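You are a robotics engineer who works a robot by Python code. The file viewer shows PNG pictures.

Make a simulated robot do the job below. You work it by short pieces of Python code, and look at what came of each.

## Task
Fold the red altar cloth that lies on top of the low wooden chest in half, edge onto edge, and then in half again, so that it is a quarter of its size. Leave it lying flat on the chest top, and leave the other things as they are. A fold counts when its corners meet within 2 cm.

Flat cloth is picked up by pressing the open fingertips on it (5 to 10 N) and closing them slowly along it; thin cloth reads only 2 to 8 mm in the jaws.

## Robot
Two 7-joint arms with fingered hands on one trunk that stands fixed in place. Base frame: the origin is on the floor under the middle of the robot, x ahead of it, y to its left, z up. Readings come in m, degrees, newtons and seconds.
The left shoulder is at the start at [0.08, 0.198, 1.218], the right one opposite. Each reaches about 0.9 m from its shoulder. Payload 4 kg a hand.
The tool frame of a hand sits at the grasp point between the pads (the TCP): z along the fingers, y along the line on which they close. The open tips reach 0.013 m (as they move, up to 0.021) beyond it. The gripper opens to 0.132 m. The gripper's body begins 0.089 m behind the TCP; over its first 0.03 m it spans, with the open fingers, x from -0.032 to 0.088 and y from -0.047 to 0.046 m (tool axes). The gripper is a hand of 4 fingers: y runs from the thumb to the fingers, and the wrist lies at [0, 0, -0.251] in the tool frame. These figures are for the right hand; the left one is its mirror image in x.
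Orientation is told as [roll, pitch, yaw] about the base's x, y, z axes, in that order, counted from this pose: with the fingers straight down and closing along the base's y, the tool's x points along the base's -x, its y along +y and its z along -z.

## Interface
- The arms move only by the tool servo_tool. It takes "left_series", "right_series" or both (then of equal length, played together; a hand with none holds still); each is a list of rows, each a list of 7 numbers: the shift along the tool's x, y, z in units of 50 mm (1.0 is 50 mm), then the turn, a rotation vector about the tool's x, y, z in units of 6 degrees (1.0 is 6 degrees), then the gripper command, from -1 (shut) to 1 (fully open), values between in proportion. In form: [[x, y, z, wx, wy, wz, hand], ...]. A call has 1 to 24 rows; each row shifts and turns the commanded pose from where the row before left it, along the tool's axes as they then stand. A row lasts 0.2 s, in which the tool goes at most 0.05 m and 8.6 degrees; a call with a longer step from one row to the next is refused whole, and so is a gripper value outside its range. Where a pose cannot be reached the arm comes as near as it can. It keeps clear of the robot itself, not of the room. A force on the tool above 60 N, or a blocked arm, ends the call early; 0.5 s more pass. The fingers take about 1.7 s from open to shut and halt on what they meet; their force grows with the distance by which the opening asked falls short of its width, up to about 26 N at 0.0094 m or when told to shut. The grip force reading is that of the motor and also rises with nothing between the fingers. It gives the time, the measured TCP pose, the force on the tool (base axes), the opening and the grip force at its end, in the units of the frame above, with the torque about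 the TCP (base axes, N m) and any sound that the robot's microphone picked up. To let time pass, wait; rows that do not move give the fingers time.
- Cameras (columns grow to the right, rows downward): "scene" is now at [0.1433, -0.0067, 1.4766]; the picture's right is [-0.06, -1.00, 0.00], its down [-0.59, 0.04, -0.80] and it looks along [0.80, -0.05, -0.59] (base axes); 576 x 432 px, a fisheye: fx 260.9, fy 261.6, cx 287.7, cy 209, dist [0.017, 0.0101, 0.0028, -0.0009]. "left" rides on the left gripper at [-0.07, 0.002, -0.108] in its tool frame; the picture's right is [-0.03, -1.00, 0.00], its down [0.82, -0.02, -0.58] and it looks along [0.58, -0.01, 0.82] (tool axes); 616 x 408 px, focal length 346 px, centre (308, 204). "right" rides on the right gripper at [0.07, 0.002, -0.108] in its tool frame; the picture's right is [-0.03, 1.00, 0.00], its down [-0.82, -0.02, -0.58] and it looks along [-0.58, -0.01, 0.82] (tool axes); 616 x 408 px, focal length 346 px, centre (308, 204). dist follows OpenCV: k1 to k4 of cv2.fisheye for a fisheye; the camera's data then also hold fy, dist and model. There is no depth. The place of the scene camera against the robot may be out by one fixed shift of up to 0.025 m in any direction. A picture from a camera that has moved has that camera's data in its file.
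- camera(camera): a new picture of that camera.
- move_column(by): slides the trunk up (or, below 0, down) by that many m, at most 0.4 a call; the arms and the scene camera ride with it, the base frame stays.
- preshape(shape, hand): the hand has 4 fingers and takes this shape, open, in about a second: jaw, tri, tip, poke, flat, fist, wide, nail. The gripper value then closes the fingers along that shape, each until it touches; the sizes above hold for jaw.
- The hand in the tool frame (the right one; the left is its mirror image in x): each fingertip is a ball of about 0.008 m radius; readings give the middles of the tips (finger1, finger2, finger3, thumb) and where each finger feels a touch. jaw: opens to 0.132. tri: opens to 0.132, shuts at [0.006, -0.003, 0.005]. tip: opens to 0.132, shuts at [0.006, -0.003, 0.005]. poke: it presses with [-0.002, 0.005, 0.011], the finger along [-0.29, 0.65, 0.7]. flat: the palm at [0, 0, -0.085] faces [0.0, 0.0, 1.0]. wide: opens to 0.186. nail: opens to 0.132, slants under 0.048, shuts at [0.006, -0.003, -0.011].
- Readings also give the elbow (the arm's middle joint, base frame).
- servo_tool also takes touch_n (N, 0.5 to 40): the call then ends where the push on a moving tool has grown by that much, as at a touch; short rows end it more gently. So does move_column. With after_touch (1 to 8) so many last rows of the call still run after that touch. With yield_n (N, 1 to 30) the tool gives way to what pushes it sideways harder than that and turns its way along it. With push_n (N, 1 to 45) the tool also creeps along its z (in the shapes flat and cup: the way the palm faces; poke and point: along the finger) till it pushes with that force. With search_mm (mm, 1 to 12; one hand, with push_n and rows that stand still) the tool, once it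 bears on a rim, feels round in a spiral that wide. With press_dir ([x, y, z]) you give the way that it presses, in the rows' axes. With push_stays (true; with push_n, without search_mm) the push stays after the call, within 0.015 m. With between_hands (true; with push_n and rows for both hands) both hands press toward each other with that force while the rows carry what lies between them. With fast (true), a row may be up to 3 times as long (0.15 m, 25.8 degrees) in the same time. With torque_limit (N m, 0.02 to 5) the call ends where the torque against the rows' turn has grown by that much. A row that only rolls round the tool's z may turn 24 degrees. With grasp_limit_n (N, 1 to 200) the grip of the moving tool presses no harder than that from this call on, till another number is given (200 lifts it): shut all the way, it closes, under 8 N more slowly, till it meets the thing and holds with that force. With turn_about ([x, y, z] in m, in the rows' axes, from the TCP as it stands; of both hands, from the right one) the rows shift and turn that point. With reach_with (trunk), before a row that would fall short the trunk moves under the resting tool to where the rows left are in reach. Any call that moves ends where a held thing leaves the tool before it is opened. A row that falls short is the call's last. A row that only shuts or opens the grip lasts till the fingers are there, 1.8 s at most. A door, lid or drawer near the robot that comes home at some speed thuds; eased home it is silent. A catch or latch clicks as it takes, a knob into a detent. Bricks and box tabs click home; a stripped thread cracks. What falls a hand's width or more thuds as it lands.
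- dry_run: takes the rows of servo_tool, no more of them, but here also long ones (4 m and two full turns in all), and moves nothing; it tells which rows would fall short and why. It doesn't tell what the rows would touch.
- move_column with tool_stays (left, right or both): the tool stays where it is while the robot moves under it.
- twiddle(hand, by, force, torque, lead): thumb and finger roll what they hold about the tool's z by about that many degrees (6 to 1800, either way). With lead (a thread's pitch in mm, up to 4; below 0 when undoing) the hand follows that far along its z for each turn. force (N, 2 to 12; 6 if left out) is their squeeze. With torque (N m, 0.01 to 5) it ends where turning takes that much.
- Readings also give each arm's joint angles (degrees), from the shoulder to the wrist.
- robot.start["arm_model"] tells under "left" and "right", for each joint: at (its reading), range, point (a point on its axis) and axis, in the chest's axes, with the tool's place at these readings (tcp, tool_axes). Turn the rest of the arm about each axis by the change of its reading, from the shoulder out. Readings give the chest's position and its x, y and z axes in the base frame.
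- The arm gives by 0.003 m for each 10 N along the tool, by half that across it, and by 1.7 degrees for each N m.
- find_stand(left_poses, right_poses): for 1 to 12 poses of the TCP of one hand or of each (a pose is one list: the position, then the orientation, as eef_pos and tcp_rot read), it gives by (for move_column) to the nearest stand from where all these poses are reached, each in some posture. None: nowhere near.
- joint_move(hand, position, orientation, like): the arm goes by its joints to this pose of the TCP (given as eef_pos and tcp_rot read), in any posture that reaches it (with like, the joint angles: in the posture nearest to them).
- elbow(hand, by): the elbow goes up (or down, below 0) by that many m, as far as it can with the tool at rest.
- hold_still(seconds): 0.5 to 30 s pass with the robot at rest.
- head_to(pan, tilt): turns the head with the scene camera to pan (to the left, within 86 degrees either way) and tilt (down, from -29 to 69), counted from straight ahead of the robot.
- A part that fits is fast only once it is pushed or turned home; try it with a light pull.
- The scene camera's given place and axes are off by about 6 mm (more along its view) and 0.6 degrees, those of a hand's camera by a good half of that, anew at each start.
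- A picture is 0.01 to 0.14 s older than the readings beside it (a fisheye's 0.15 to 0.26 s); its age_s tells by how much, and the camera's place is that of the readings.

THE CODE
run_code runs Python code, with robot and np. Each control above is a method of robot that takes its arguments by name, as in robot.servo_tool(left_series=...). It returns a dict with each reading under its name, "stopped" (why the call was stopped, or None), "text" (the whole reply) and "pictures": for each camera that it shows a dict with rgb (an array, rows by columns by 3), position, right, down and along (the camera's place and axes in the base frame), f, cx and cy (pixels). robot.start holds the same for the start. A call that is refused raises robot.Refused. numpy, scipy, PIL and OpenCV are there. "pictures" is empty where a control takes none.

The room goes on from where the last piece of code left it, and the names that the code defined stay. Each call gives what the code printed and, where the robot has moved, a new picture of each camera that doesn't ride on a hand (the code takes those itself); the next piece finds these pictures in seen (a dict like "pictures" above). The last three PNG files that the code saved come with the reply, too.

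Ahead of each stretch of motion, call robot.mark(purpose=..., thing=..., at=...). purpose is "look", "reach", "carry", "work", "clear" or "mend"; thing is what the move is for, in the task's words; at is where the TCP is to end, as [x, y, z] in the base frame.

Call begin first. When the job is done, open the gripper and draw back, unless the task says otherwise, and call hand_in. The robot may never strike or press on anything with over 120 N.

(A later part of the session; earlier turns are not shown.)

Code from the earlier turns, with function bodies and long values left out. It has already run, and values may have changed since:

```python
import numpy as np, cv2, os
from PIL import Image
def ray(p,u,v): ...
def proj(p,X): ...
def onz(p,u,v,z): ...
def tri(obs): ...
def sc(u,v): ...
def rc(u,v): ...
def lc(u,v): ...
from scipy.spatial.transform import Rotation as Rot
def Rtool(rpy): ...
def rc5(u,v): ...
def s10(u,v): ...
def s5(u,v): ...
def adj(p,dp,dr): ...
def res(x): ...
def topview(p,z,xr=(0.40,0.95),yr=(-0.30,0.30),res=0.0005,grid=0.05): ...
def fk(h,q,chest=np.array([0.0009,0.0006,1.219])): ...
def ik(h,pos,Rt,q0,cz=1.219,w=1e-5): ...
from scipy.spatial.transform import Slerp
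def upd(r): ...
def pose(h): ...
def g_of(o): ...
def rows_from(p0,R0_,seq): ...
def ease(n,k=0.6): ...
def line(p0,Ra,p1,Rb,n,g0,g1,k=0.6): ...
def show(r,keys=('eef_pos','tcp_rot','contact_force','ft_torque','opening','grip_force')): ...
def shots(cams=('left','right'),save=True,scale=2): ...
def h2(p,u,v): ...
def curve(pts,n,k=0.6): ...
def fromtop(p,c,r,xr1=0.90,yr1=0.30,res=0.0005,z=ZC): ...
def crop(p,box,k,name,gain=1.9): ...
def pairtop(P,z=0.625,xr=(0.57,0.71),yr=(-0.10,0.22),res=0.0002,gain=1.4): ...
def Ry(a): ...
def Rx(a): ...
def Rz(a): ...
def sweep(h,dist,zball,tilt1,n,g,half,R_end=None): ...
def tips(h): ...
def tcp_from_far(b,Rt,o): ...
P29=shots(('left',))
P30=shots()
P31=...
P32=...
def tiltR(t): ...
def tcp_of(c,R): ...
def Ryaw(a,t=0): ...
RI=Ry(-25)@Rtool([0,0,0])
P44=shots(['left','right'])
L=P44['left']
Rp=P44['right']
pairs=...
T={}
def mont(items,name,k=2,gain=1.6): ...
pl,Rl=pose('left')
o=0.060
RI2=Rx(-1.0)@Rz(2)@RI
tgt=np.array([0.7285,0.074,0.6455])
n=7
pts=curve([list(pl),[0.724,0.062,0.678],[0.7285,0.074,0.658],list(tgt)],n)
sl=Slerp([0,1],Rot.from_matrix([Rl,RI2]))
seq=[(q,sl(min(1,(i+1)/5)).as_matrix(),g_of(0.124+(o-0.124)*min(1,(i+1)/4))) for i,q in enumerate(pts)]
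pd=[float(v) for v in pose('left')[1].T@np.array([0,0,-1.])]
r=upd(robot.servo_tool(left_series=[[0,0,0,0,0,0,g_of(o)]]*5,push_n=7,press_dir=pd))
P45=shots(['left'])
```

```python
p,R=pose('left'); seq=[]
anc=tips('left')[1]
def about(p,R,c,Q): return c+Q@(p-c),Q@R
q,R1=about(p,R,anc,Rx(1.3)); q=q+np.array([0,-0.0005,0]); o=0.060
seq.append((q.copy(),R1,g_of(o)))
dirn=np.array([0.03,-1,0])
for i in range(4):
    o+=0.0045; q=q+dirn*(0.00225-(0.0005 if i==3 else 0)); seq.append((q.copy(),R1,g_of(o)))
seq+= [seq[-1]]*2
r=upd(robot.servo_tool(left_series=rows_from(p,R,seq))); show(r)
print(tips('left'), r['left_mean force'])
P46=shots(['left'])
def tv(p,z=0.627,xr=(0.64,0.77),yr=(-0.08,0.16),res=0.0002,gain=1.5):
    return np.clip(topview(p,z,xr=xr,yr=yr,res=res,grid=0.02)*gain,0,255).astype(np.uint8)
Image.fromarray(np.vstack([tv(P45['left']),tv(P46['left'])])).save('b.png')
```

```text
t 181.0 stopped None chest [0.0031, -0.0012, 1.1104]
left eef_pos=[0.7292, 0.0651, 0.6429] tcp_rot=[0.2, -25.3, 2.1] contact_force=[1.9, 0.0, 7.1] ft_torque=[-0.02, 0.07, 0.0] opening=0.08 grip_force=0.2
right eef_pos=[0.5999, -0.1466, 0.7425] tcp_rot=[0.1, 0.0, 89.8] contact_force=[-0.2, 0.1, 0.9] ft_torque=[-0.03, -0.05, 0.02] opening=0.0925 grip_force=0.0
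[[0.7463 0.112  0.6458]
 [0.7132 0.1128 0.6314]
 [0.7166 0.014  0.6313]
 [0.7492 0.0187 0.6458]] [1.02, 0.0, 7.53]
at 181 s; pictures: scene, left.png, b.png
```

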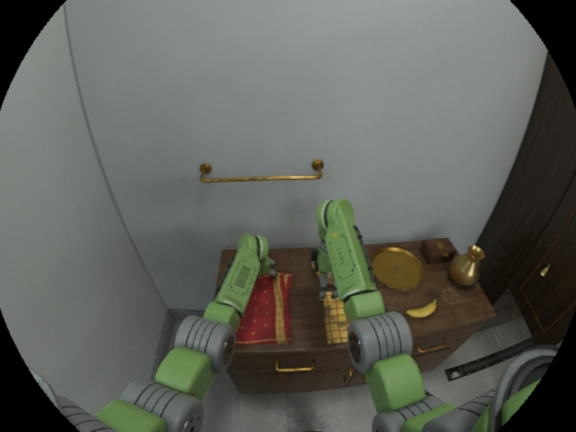

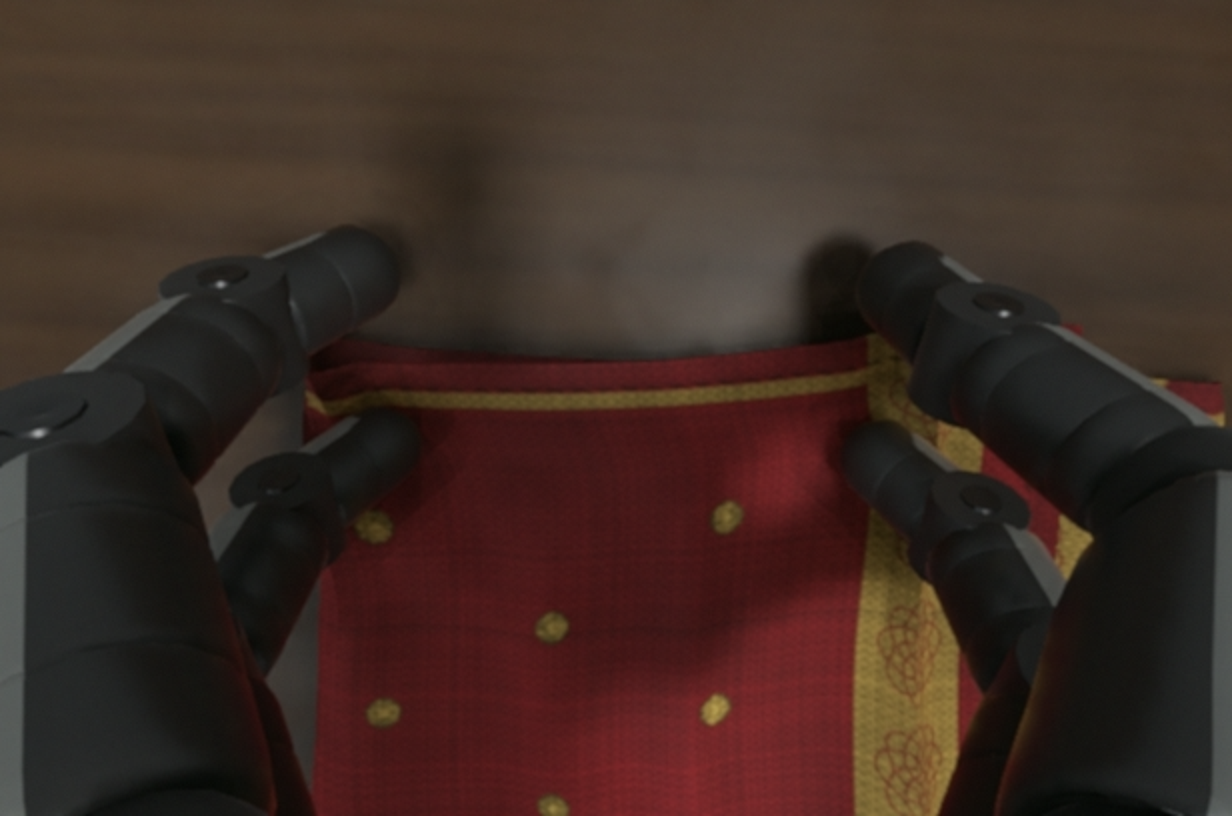

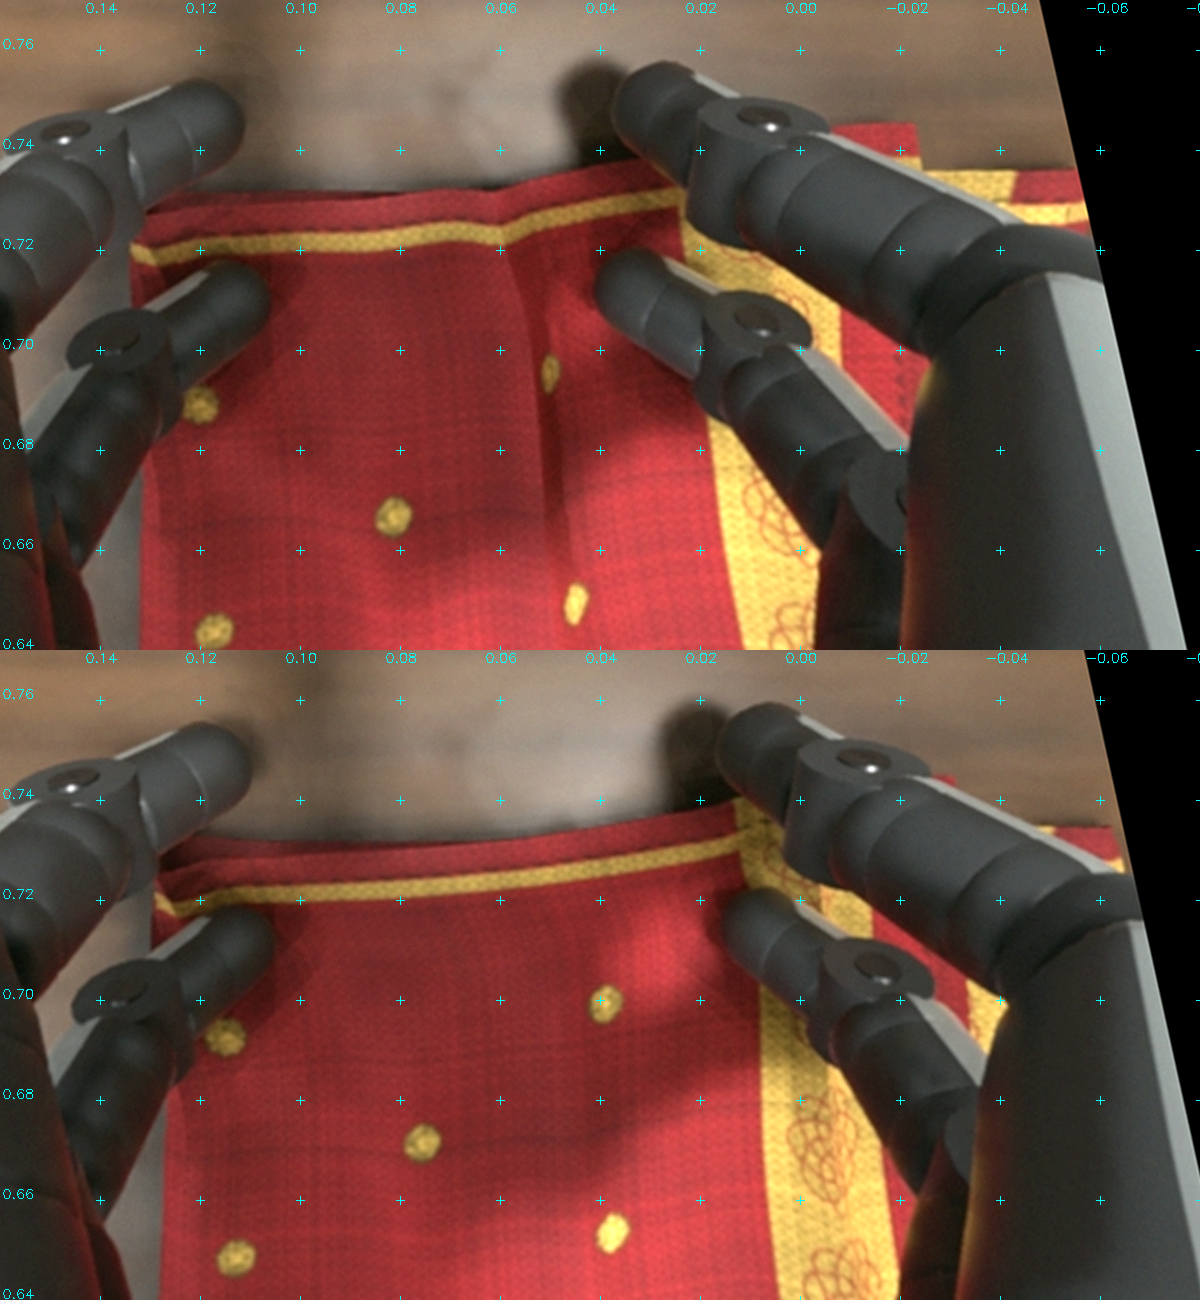

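```python
r=upd(robot.hold_still(seconds=3))
p,R=pose('left'); seq=[]
def anchored(anc,R1,o):
    # TCP so that the rear near fingertip stays at anc
    return anc-R1@np.array([0.018,o/2+0.008,0.005])
o=0.078
anc=p+R@np.array([0.018,0.080/2+0.008,0.005])
print(anc,tips('left')[1])
for ang,oo in [(0,0.0745),(0,0.0745),(-1.5,0.0745),(-4.5,0.0745),(-7.5,0.082),(-8,0.096),(-7.5,0.108),(-7,0.114)]:
    R1=Rx(ang)@R; seq.append((anchored(anc,R1,oo+0.001),R1,g_of(oo)))
Rflat=R.copy(); anc0=anc.copy()
r=upd(robot.servo_tool(left_series=rows_from(p,R,seq))); show(r)
print(tips('left'))
P47=shots(['left','right'])
Image.fromarray(np.vstack([tv(P46['left']),tv(P47['left'])])).save('b.png')
```

```text
[0.7126 0.1126 0.6313] [0.7125 0.1128 0.6319]
t 186.1 stopped None chest [0.0035, -0.0012, 1.1103]
left eef_pos=[0.7294, 0.051, 0.6475] tcp_rot=[-7.1, -24.5, 5.2] contact_force=[-0.2, -0.3, 2.4] ft_torque=[0.18, 0.03, 0.01] opening=0.1114 grip_force=0.1
right eef_pos=[0.6002, -0.1464, 0.7424] tcp_rot=[0.2, 0.0, 89.8] contact_force=[-0.5, 0.0, -0.5] ft_torque=[-0.02, -0.02, 0.01] opening=0.0925 grip_force=0.1
[[ 0.7449  0.1159  0.643 ]
 [ 0.7113  0.1257  0.6296]
 [ 0.7187 -0.015   0.6417]
 [ 0.7509 -0.012   0.6567]]
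at 186 s; pictures: scene, left.png, right.png, b.png
```

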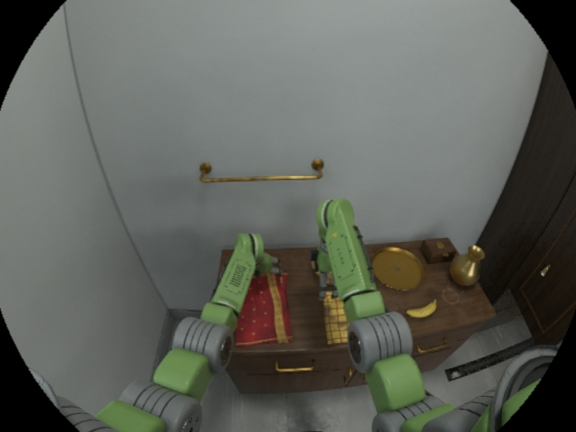

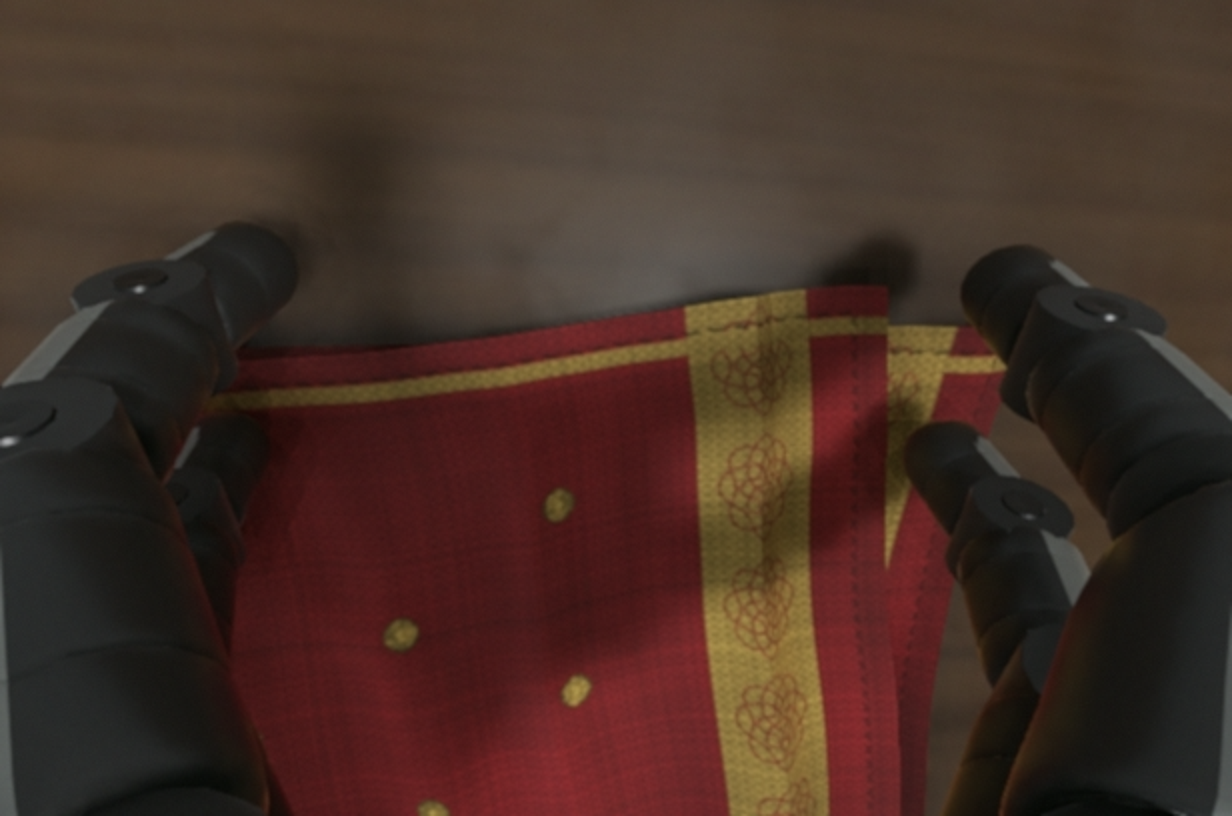

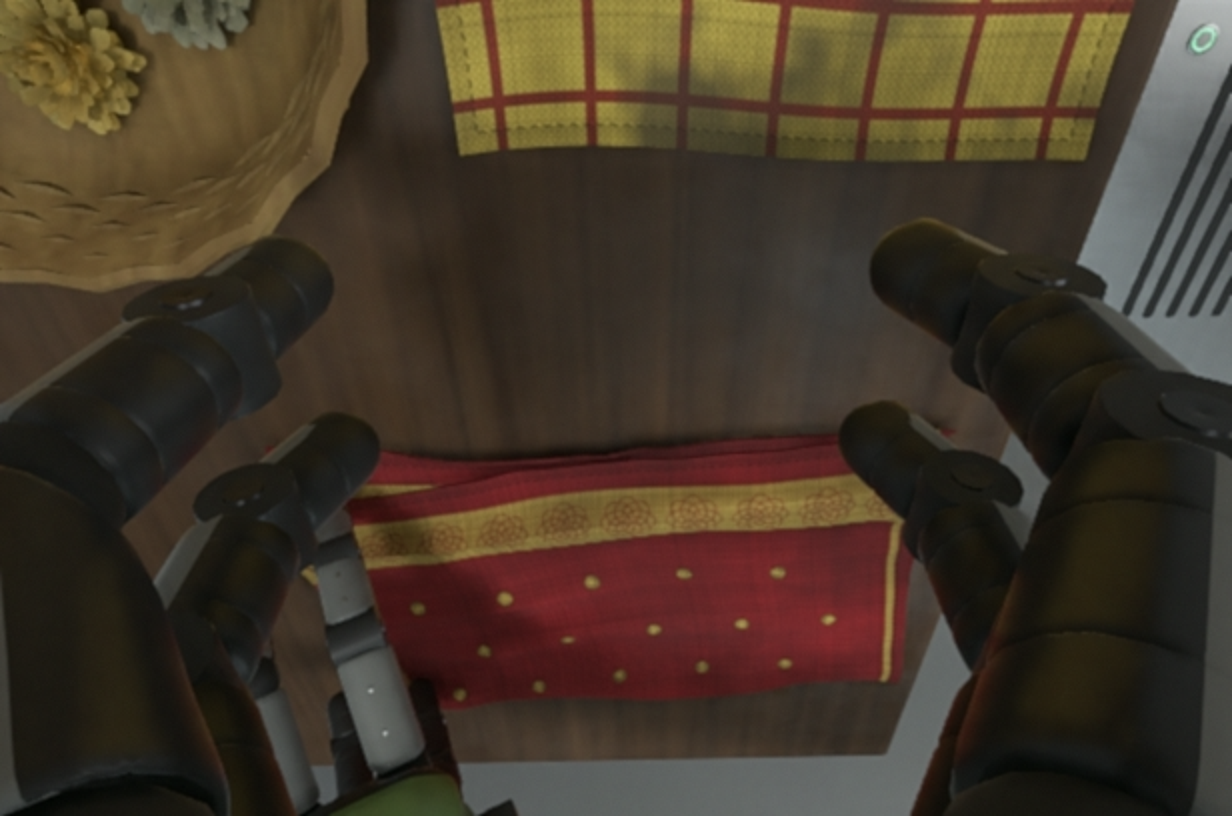

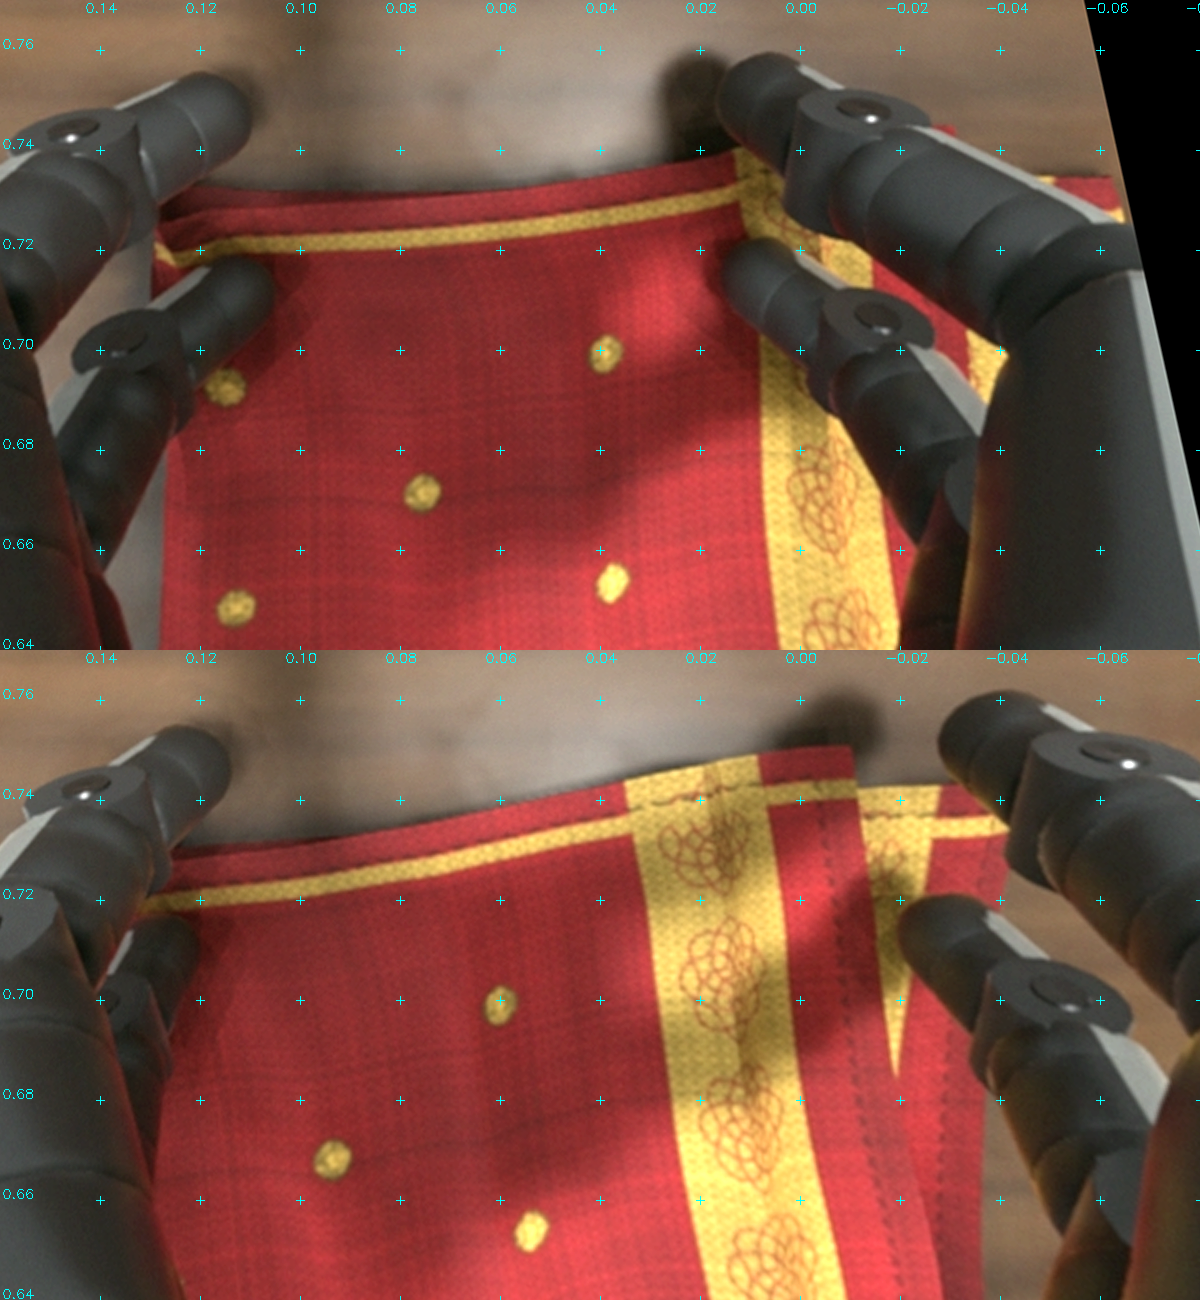

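```python
pl,Rl=pose('left')
def Rt2(yaw,roll,tilt=31): return Rz(yaw)@Rx(roll)@Ry(-tilt)@Rtool([0,0,0])
def tcp_from_balls(a,b,R):
    # a,b: centres of the two lower fingertips
    return (np.array(a)+np.array(b))/2-R@np.array([0.018,0,0.005])
RA=Rt2(-6,3)
tg=tcp_from_balls([0.739,-0.003,0.654],[0.735,-0.041,0.652],RA); print(tg)
n=8
pts=curve([list(pl),list(pl+np.array([0.002,-0.004,0.014])),[0.742,0.012,0.672],list(tg)],n)
sl=Slerp([0,1],Rot.from_matrix([Rl,RA]))
ts=np.clip((np.arange(1,n+1)-1.5)/(n-2.5),0,1)
seq=[(q,sl(t).as_matrix(),g_of(0.114+(0.023-0.114)*t)) for q,t in zip(pts,ts)]
seq.append(seq[-1])
rl=rows_from(pl,Rl,seq)
ext=rows_from(seq[-1][0],RA,[(tg-np.array([0,0,0.024]),RA,0),(tg-np.array([0.006,0.025,0.024]),Rt2(12,7),0)])
d=robot.dry_run(left_series=rl+ext); print(d['text'][:400])
assert d['text'].startswith('every row')
robot.mark(purpose='mend',thing='red altar cloth',at=[float(tg[0]),float(tg[1]),float(tg[2]-0.022)])
r=upd(robot.servo_tool(left_series=rl)); show(r); print(tips('left'))
P48=shots(['left'])
Image.fromarray(tv(P48['left'],z=0.625,xr=(0.64,0.78),yr=(-0.09,0.10),res=0.00015)).save('b.png')
```

```text
[ 0.7497 -0.024   0.6665]
left hand would fall short: row 11 (row 11: the arm would meet the other arm; short by 0.014 m and 9.0 degrees; the last pose is in reach with the trunk moved by -0.25 m; with reach_with the robot looks for a place from which the rows are in reach)
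left fingertips at the last pose, as now bent (base frame): [[0.747, 0.017, 0.654], [0.713, 0.024, 0.639], [0.743, -0.113, 0.62], [0.774, -0.109, 0.638
Traceback (most recent call last):
  File "code85", line 17, in <module>
    assert d['text'].startswith('every row')
           ~~~~~~~~~~~~~~~~~~~~^^^^^^^^^^^^^
AssertionError
at 186 s; pictures: scene
```

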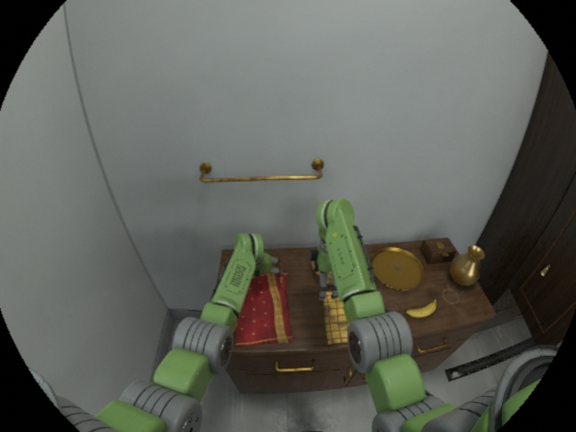

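```python
pl,Rl=pose('left'); pr,Rr_=pose('right')
RA=Rt2(-19,3)
tg=tcp_from_balls([0.741,-0.004,0.654],[0.728,-0.040,0.652],RA); print(tg)
n=8
pts=curve([list(pl),list(pl+np.array([0.002,-0.004,0.014])),[0.742,0.010,0.672],list(tg)],n)
sl=Slerp([0,1],Rot.from_matrix([Rl,RA]))
ts=np.clip((np.arange(1,n+1)-1.5)/(n-2.5),0,1)
seq=[(q,sl(t).as_matrix(),g_of(0.114+(0.023-0.114)*t)) for q,t in zip(pts,ts)]
seq.append(seq[-1])
rl=rows_from(pl,Rl,seq)
sR=line(pr,Rr_,np.array([0.575,-0.185,0.745]),Ryaw(90),5,g_of(0.092),g_of(0.092)); sR+=[sR[-1]]*4
rr=rows_from(pr,Rr_,sR)
ext=rows_from(seq[-1][0],RA,[(tg-np.array([0,0,0.024]),RA,0),(tg-np.array([0.005,0.022,0.024]),Rt2(-8,7),0)])
d=robot.dry_run(left_series=rl+ext,right_series=rr+[[0,0,0,0,0,0,g_of(0.092)]]*2); print(d['text'][:400])
assert d['text'].startswith('every row')
robot.mark(purpose='mend',thing='red altar cloth',at=[float(tg[0]),float(tg[1]),float(tg[2]-0.022)])
r=upd(robot.servo_tool(left_series=rl,right_series=rr)); show(r); print(tips('left'))
P48=shots(['left','right'])
Image.fromarray(tv(P48['left'],z=0.625,xr=(0.64,0.78),yr=(-0.09,0.10),res=0.00015)).save('b.png')
```

```text
[ 0.7464 -0.0269  0.6665]
every row is in reach
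left fingertips at the last pose, as now bent (base frame): [[0.767, 0.011, 0.654], [0.737, 0.03, 0.639], [0.719, -0.109, 0.62], [0.749, -0.116, 0.638]]
right fingertips at the last pose, as now bent (base frame): [[0.521, -0.203, 0.74], [0.521, -0.167, 0.74], [0.629, -0.167, 0.741], [0.629, -0.203, 0.741]]
t 188.6 stopped None chest [0.0044, -0.0007, 1.1103]
left eef_pos=[0.7455, -0.0268, 0.6638] tcp_rot=[3.2, -31.1, -20.8] contact_force=[0.3, 0.0, -0.2] ft_torque=[0.01, 0.0, -0.01] opening=0.0231 grip_force=0.0
right eef_pos=[0.5759, -0.1852, 0.7455] tcp_rot=[0.2, 0.0, 89.8] contact_force=[-0.6, 0.1, 1.0] ft_torque=[-0.02, 0.0, -0.01] opening=0.0925 grip_force=0.0
[[ 0.7696 -0.0155  0.6701]
 [ 0.7393 -0.0051  0.6513]
 [ 0.7275 -0.0389  0.6493]
 [ 0.7559 -0.0527  0.6673]]
at 189 s; pictures: scene, left.png, right.png, b.png
```

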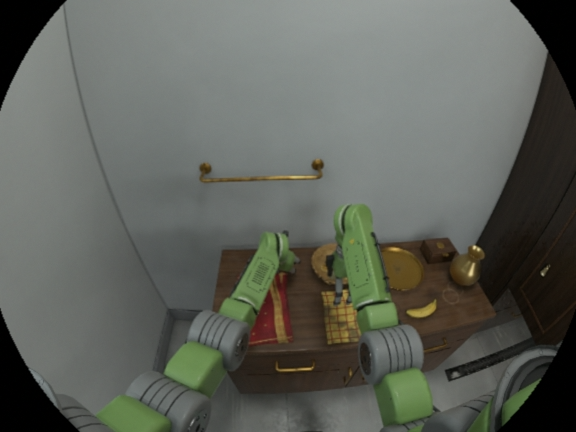

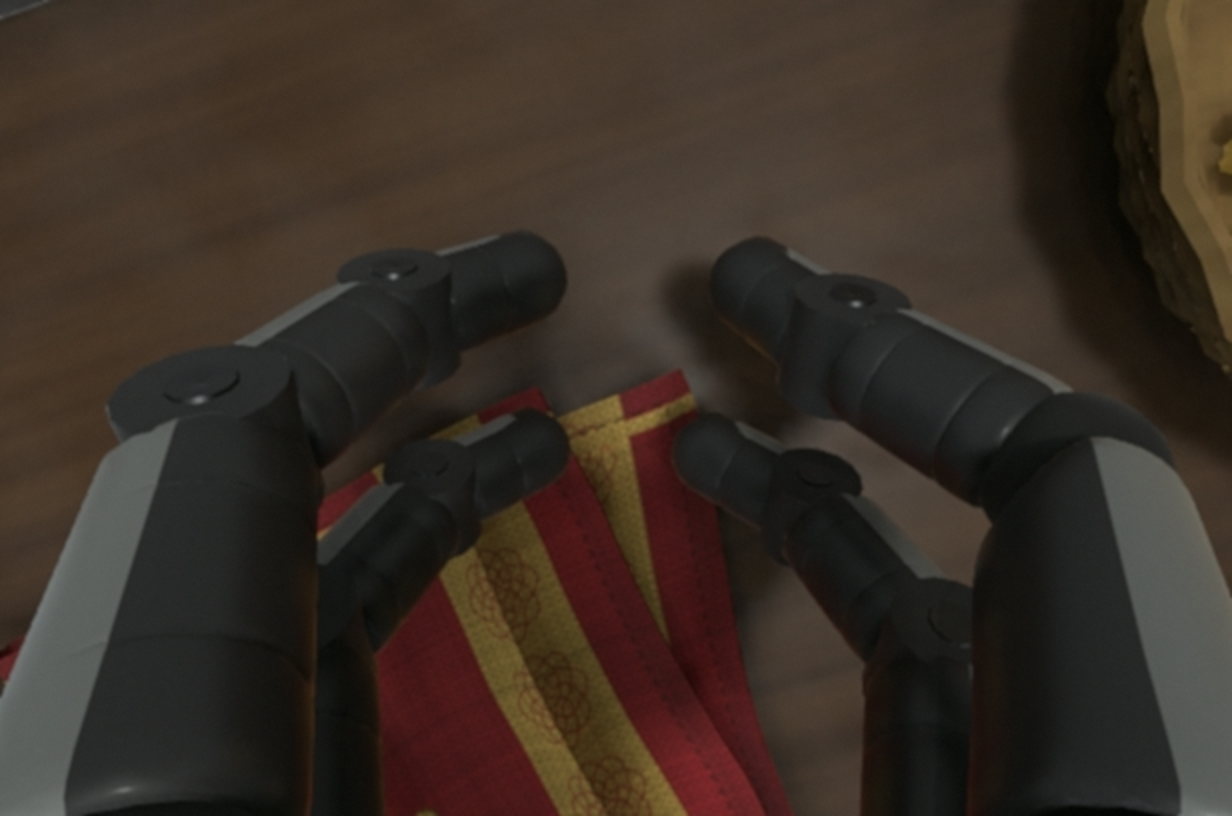

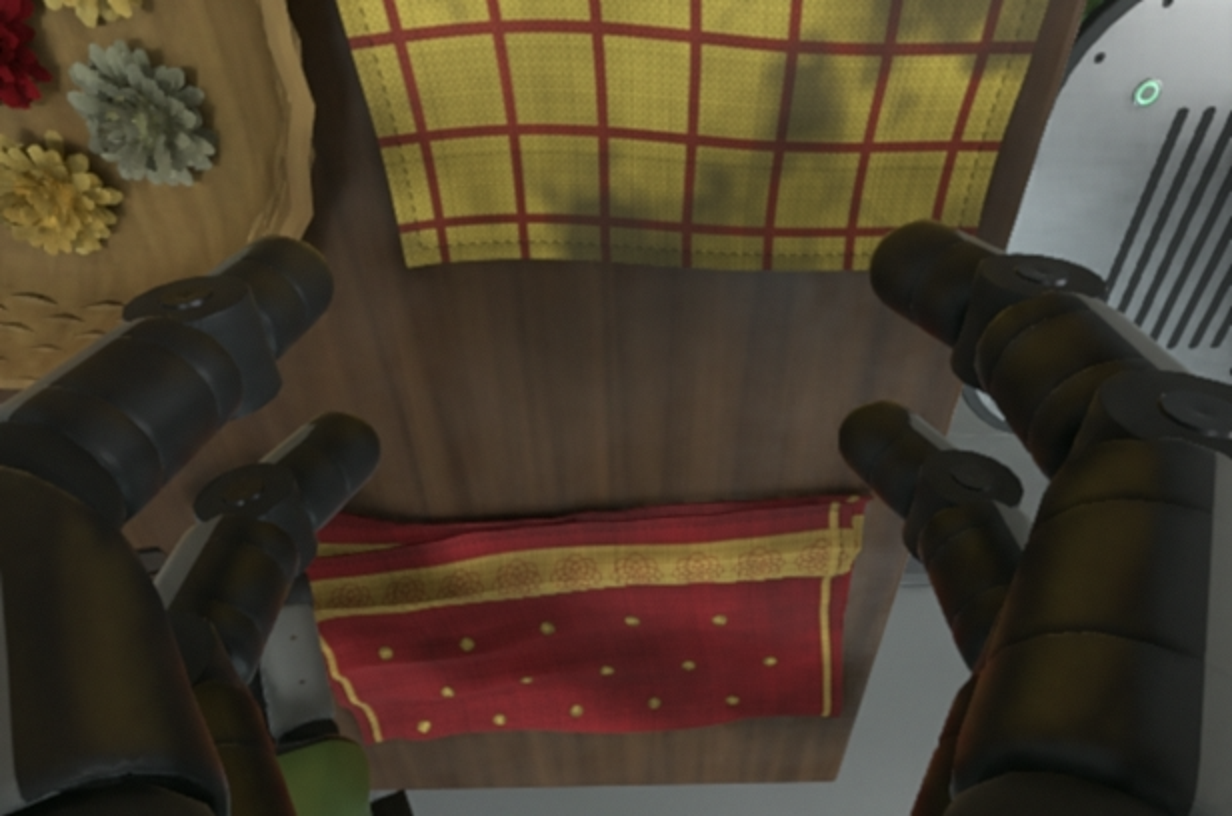

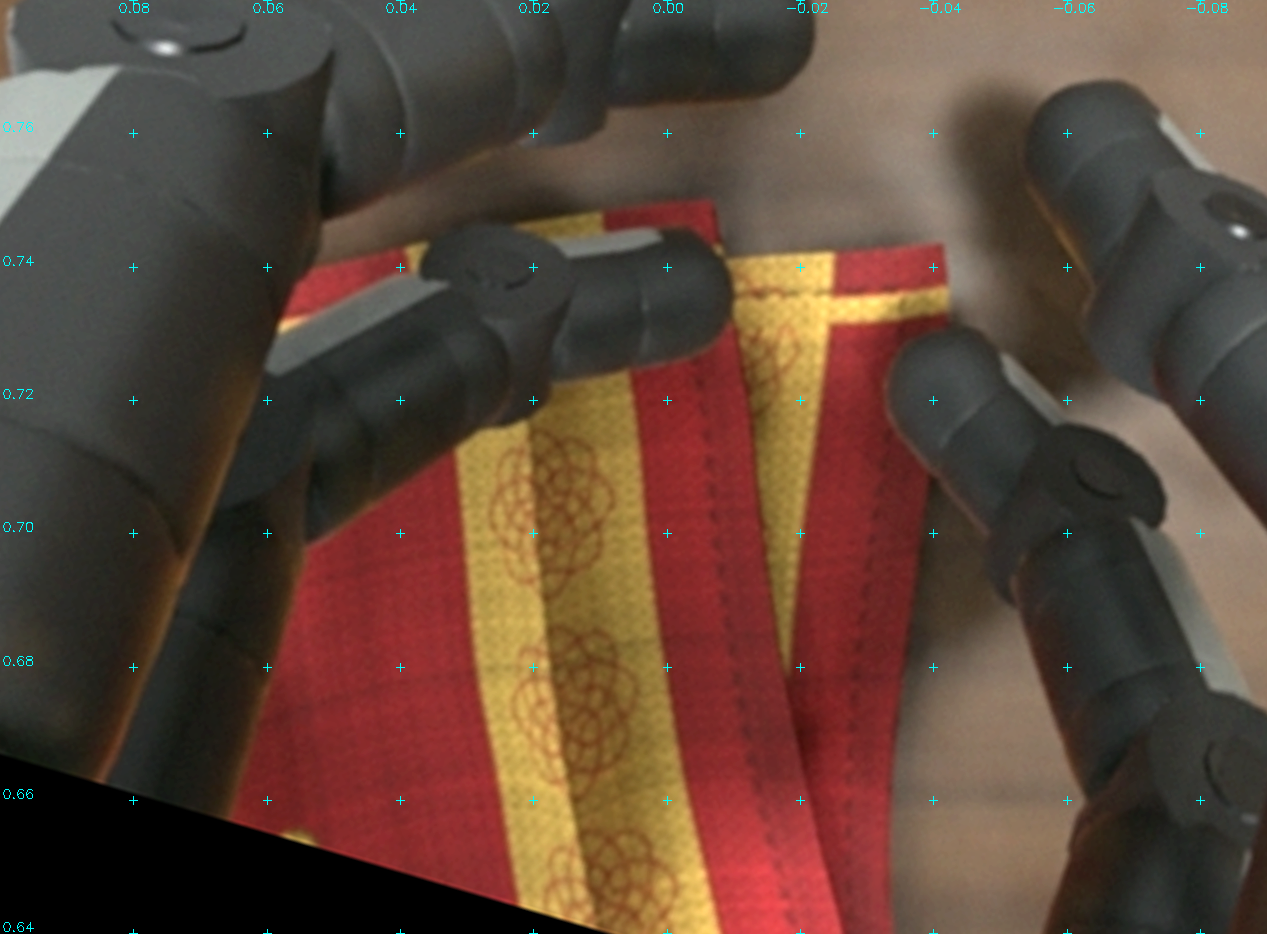

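```python
L=P48['left']; print(L['position'])
for t in tips('left'):
    uv=proj(L,t[None])[0]; print(t,uv*2+0.5,onz(L,uv[0],uv[1],0.625))
im=cv2.resize(np.clip(L['rgb']*2.0,0,255).astype(np.uint8),None,fx=5,fy=5,interpolation=cv2.INTER_CUBIC)
for t in tips('left'):
    uv=proj(L,t[None])[0]; dist=(t-np.array(L['position']))@np.array(L['along'])
    cv2.circle(im,(int(uv[0]*5+2),int(uv[1]*5+2)),int(0.008/dist*346*5),(0,255,0),1)
Image.fromarray(im[500:1400,1100:2100]).save('a.png')
```

```text
[ 0.7481 -0.0332  0.7937]
[ 0.7696 -0.0155  0.6701] [510.0898 275.8147] [ 0.7774 -0.009   0.625 ]
[ 0.7393 -0.0051  0.6513] [526.0068 442.382 ] [0.7377 0.0002 0.625 ]
[ 0.7275 -0.0389  0.6493] [698.0716 445.8057] [ 0.7241 -0.0399  0.625 ]
[ 0.7559 -0.0527  0.6673] [732.4605 285.8009] [ 0.7585 -0.0593  0.625 ]
at 189 s; pictures: a.png
```

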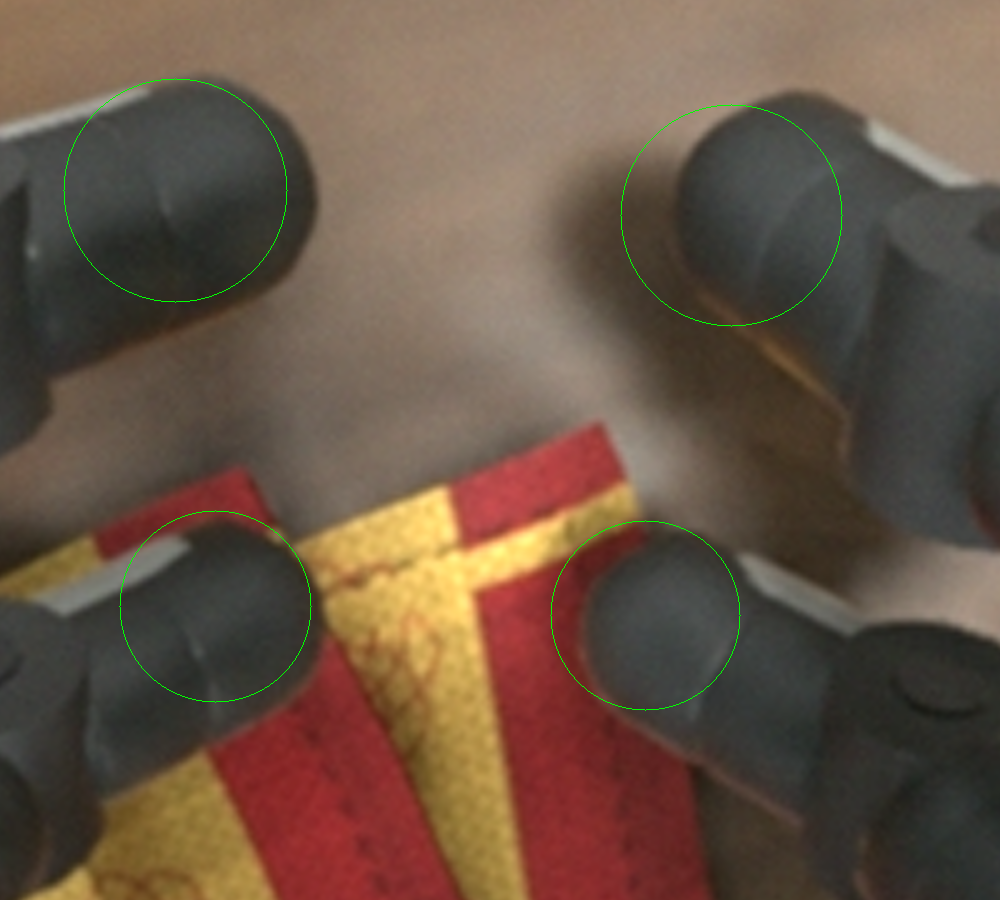

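```python
pl,Rl=pose('left')
o=0.027
RB=Rz(2)@Rl
tgt=pl+np.array([0.0015,0.0075,-0.0175])
seq=[(pl+(tgt-pl)*np.array([min(1,t*1.5),min(1,t*1.5),t]),RB,g_of(o)) for t in ease(4)]
r=upd(robot.servo_tool(left_series=rows_from(pl,Rl,seq))); print(tips('left'))
pd=[float(v) for v in pose('left')[1].T@np.array([0,0,-1.])]
r=upd(robot.servo_tool(left_series=[[0,0,0,0,0,0,g_of(o)]]*5,push_n=6,press_dir=pd)); show(r)
print(tips('left'), r['left_mean force'])
P49=shots(['left'])
Image.fromarray(tv(P49['left'],z=0.625,xr=(0.64,0.78),yr=(-0.09,0.10),res=0.00015)).save('b.png')
```

```text
[[ 0.7697 -0.0062  0.653 ]
 [ 0.7414  0.0053  0.6345]
 [ 0.7277 -0.0375  0.6326]
 [ 0.7578 -0.0463  0.6505]]
t 191.2 stopped None chest [0.0028, -0.0005, 1.11]
left eef_pos=[0.747, -0.0205, 0.6432] tcp_rot=[3.0, -31.1, -18.8] contact_force=[-2.4, -0.5, 6.4] ft_torque=[-0.1, 0.12, -0.05] opening=0.0263 grip_force=0.0
right eef_pos=[0.5756, -0.1852, 0.7457] tcp_rot=[0.1, 0.0, 89.8] contact_force=[0.7, 0.2, 0.9] ft_torque=[0.01, 0.0, 0.0] opening=0.0925 grip_force=0.0
[[ 0.7699 -0.0059  0.6491]
 [ 0.7416  0.0054  0.6306]
 [ 0.7286 -0.0351  0.6281]
 [ 0.7582 -0.0461  0.6468]] [-1.09, -0.28, 3.77]
at 191 s; pictures: scene, left.png, b.png
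```

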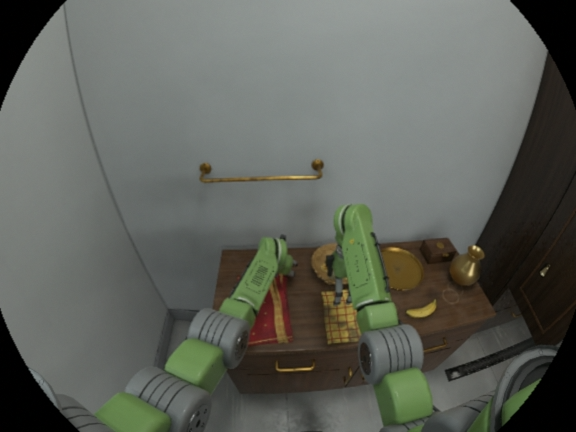

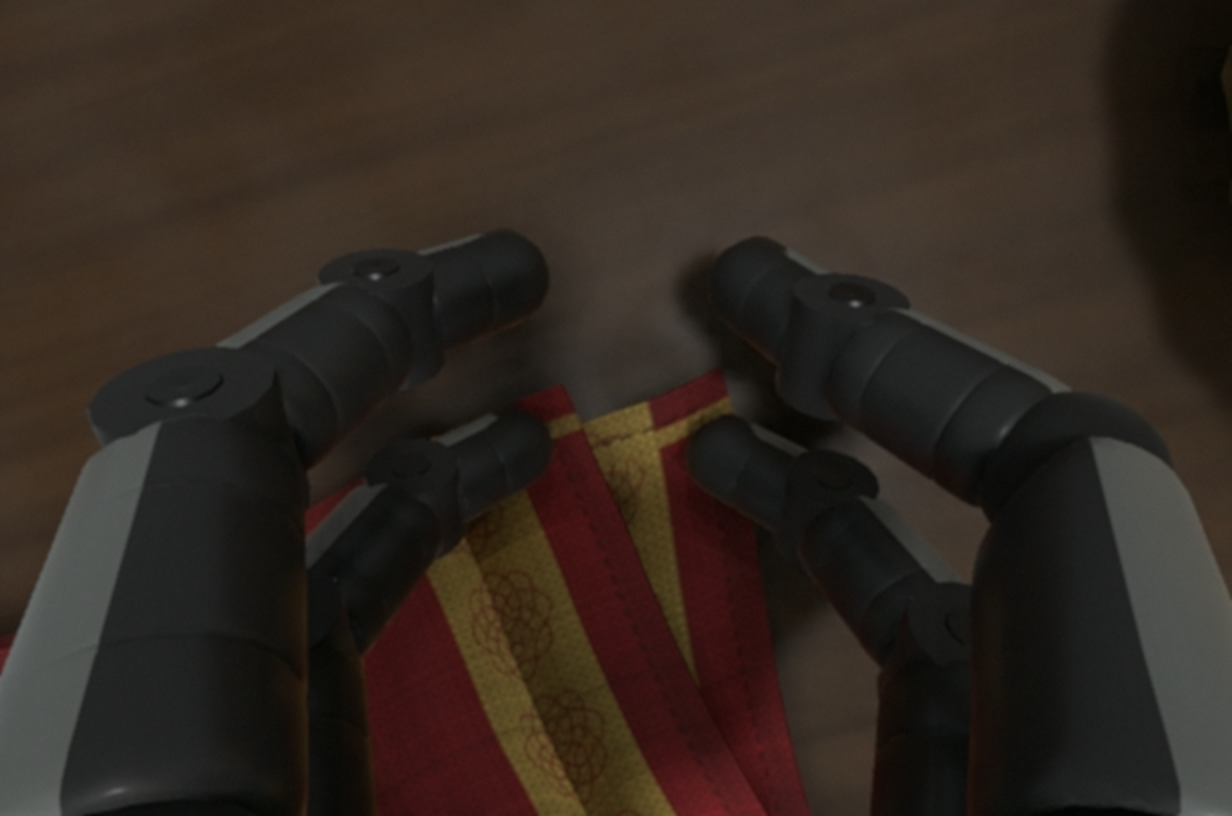

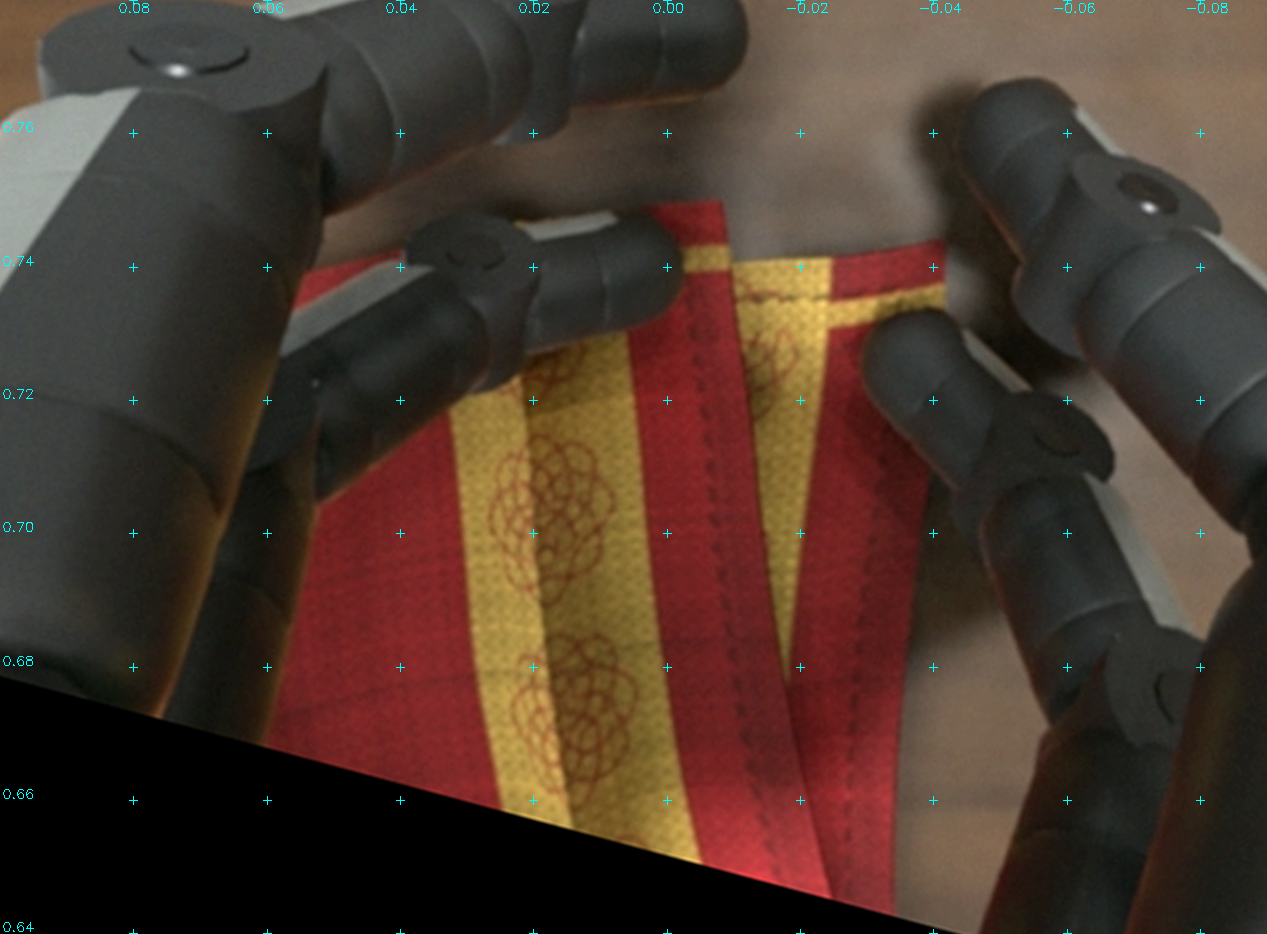

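```python
p,R=pose('left'); T0=tips('left'); pin=T0[2].copy(); rel0=T0[1]-T0[2]
print(rel0,np.linalg.norm(rel0))
def frame_for(rel,Rref,relref):
    a=relref/np.linalg.norm(relref); b=rel/np.linalg.norm(rel)
    Q=Rot.align_vectors([b],[a])[0].as_matrix(); return Q@Rref
mid0=(T0[1]+T0[2])/2; off=R.T@(p-mid0)
def state(pin,rel):
    R1=frame_for(rel,R,rel0); return (pin+rel/2+R1@off,R1,g_of(max(0,np.linalg.norm(rel)-0.016)))
relA=np.array([rel0[0],rel0[1],0.0012]); relB=np.array([0.0078,0.0290,0.0012])
seq=[state(pin,relA)[:2]+(g_of(0.027),)]
for t in (1/3,2/3,1):
    seq.append(state(pin+np.array([0,-0.003,0])*t,relA+(relB-relA)*t))
seq+=[seq[-1]]*2
rows=rows_from(p,R,seq); print(np.round(rows,3))
robot.mark(purpose='mend',thing='red altar cloth',at=[float(v) for v in seq[-1][0]])
r=upd(robot.servo_tool(left_series=rows)); show(r)
print(tips('left'), r['left_mean force'])
P50=shots(['left'])
Image.fromarray(tv(P50['left'],z=0.625,xr=(0.64,0.78),yr=(-0.09,0.10),res=0.00015)).save('b.png')
```

```text
[0.0131 0.0406 0.0025] 0.042706791029062344
[[ 0.007  0.008  0.011  0.255  0.003 -0.154 -0.591]
 [-0.001 -0.059 -0.    -0.088 -0.004 -0.088 -0.66 ]
 [-0.001 -0.058 -0.001 -0.109 -0.005 -0.11  -0.724]
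 [ 0.    -0.057 -0.002 -0.14  -0.006 -0.141 -0.787]
 [ 0.     0.     0.     0.     0.     0.    -0.787]
 [ 0.     0.     0.     0.     0.     0.    -0.787]]
t 192.9 stopped None chest [0.0026, -0.0004, 1.1101]
left eef_pos=[0.7459, -0.0289, 0.6438] tcp_rot=[1.6, -31.6, -15.1] contact_force=[-0.5, 0.8, 6.6] ft_torque=[0.0, 0.1, -0.01] opening=0.0143 grip_force=0.2
right eef_pos=[0.5755, -0.1851, 0.7458] tcp_rot=[0.1, 0.0, 89.8] contact_force=[0.5, 0.2, 0.4] ft_torque=[0.0, 0.0, 0.03] opening=0.0925 grip_force=0.0
[[ 0.7658 -0.0199  0.6494]
 [ 0.738  -0.01    0.6306]
 [ 0.7301 -0.0383  0.6299]
 [ 0.7595 -0.0483  0.6487]] [-0.72, 0.72, 5.06]
at 193 s; pictures: scene, left.png, b.png
```

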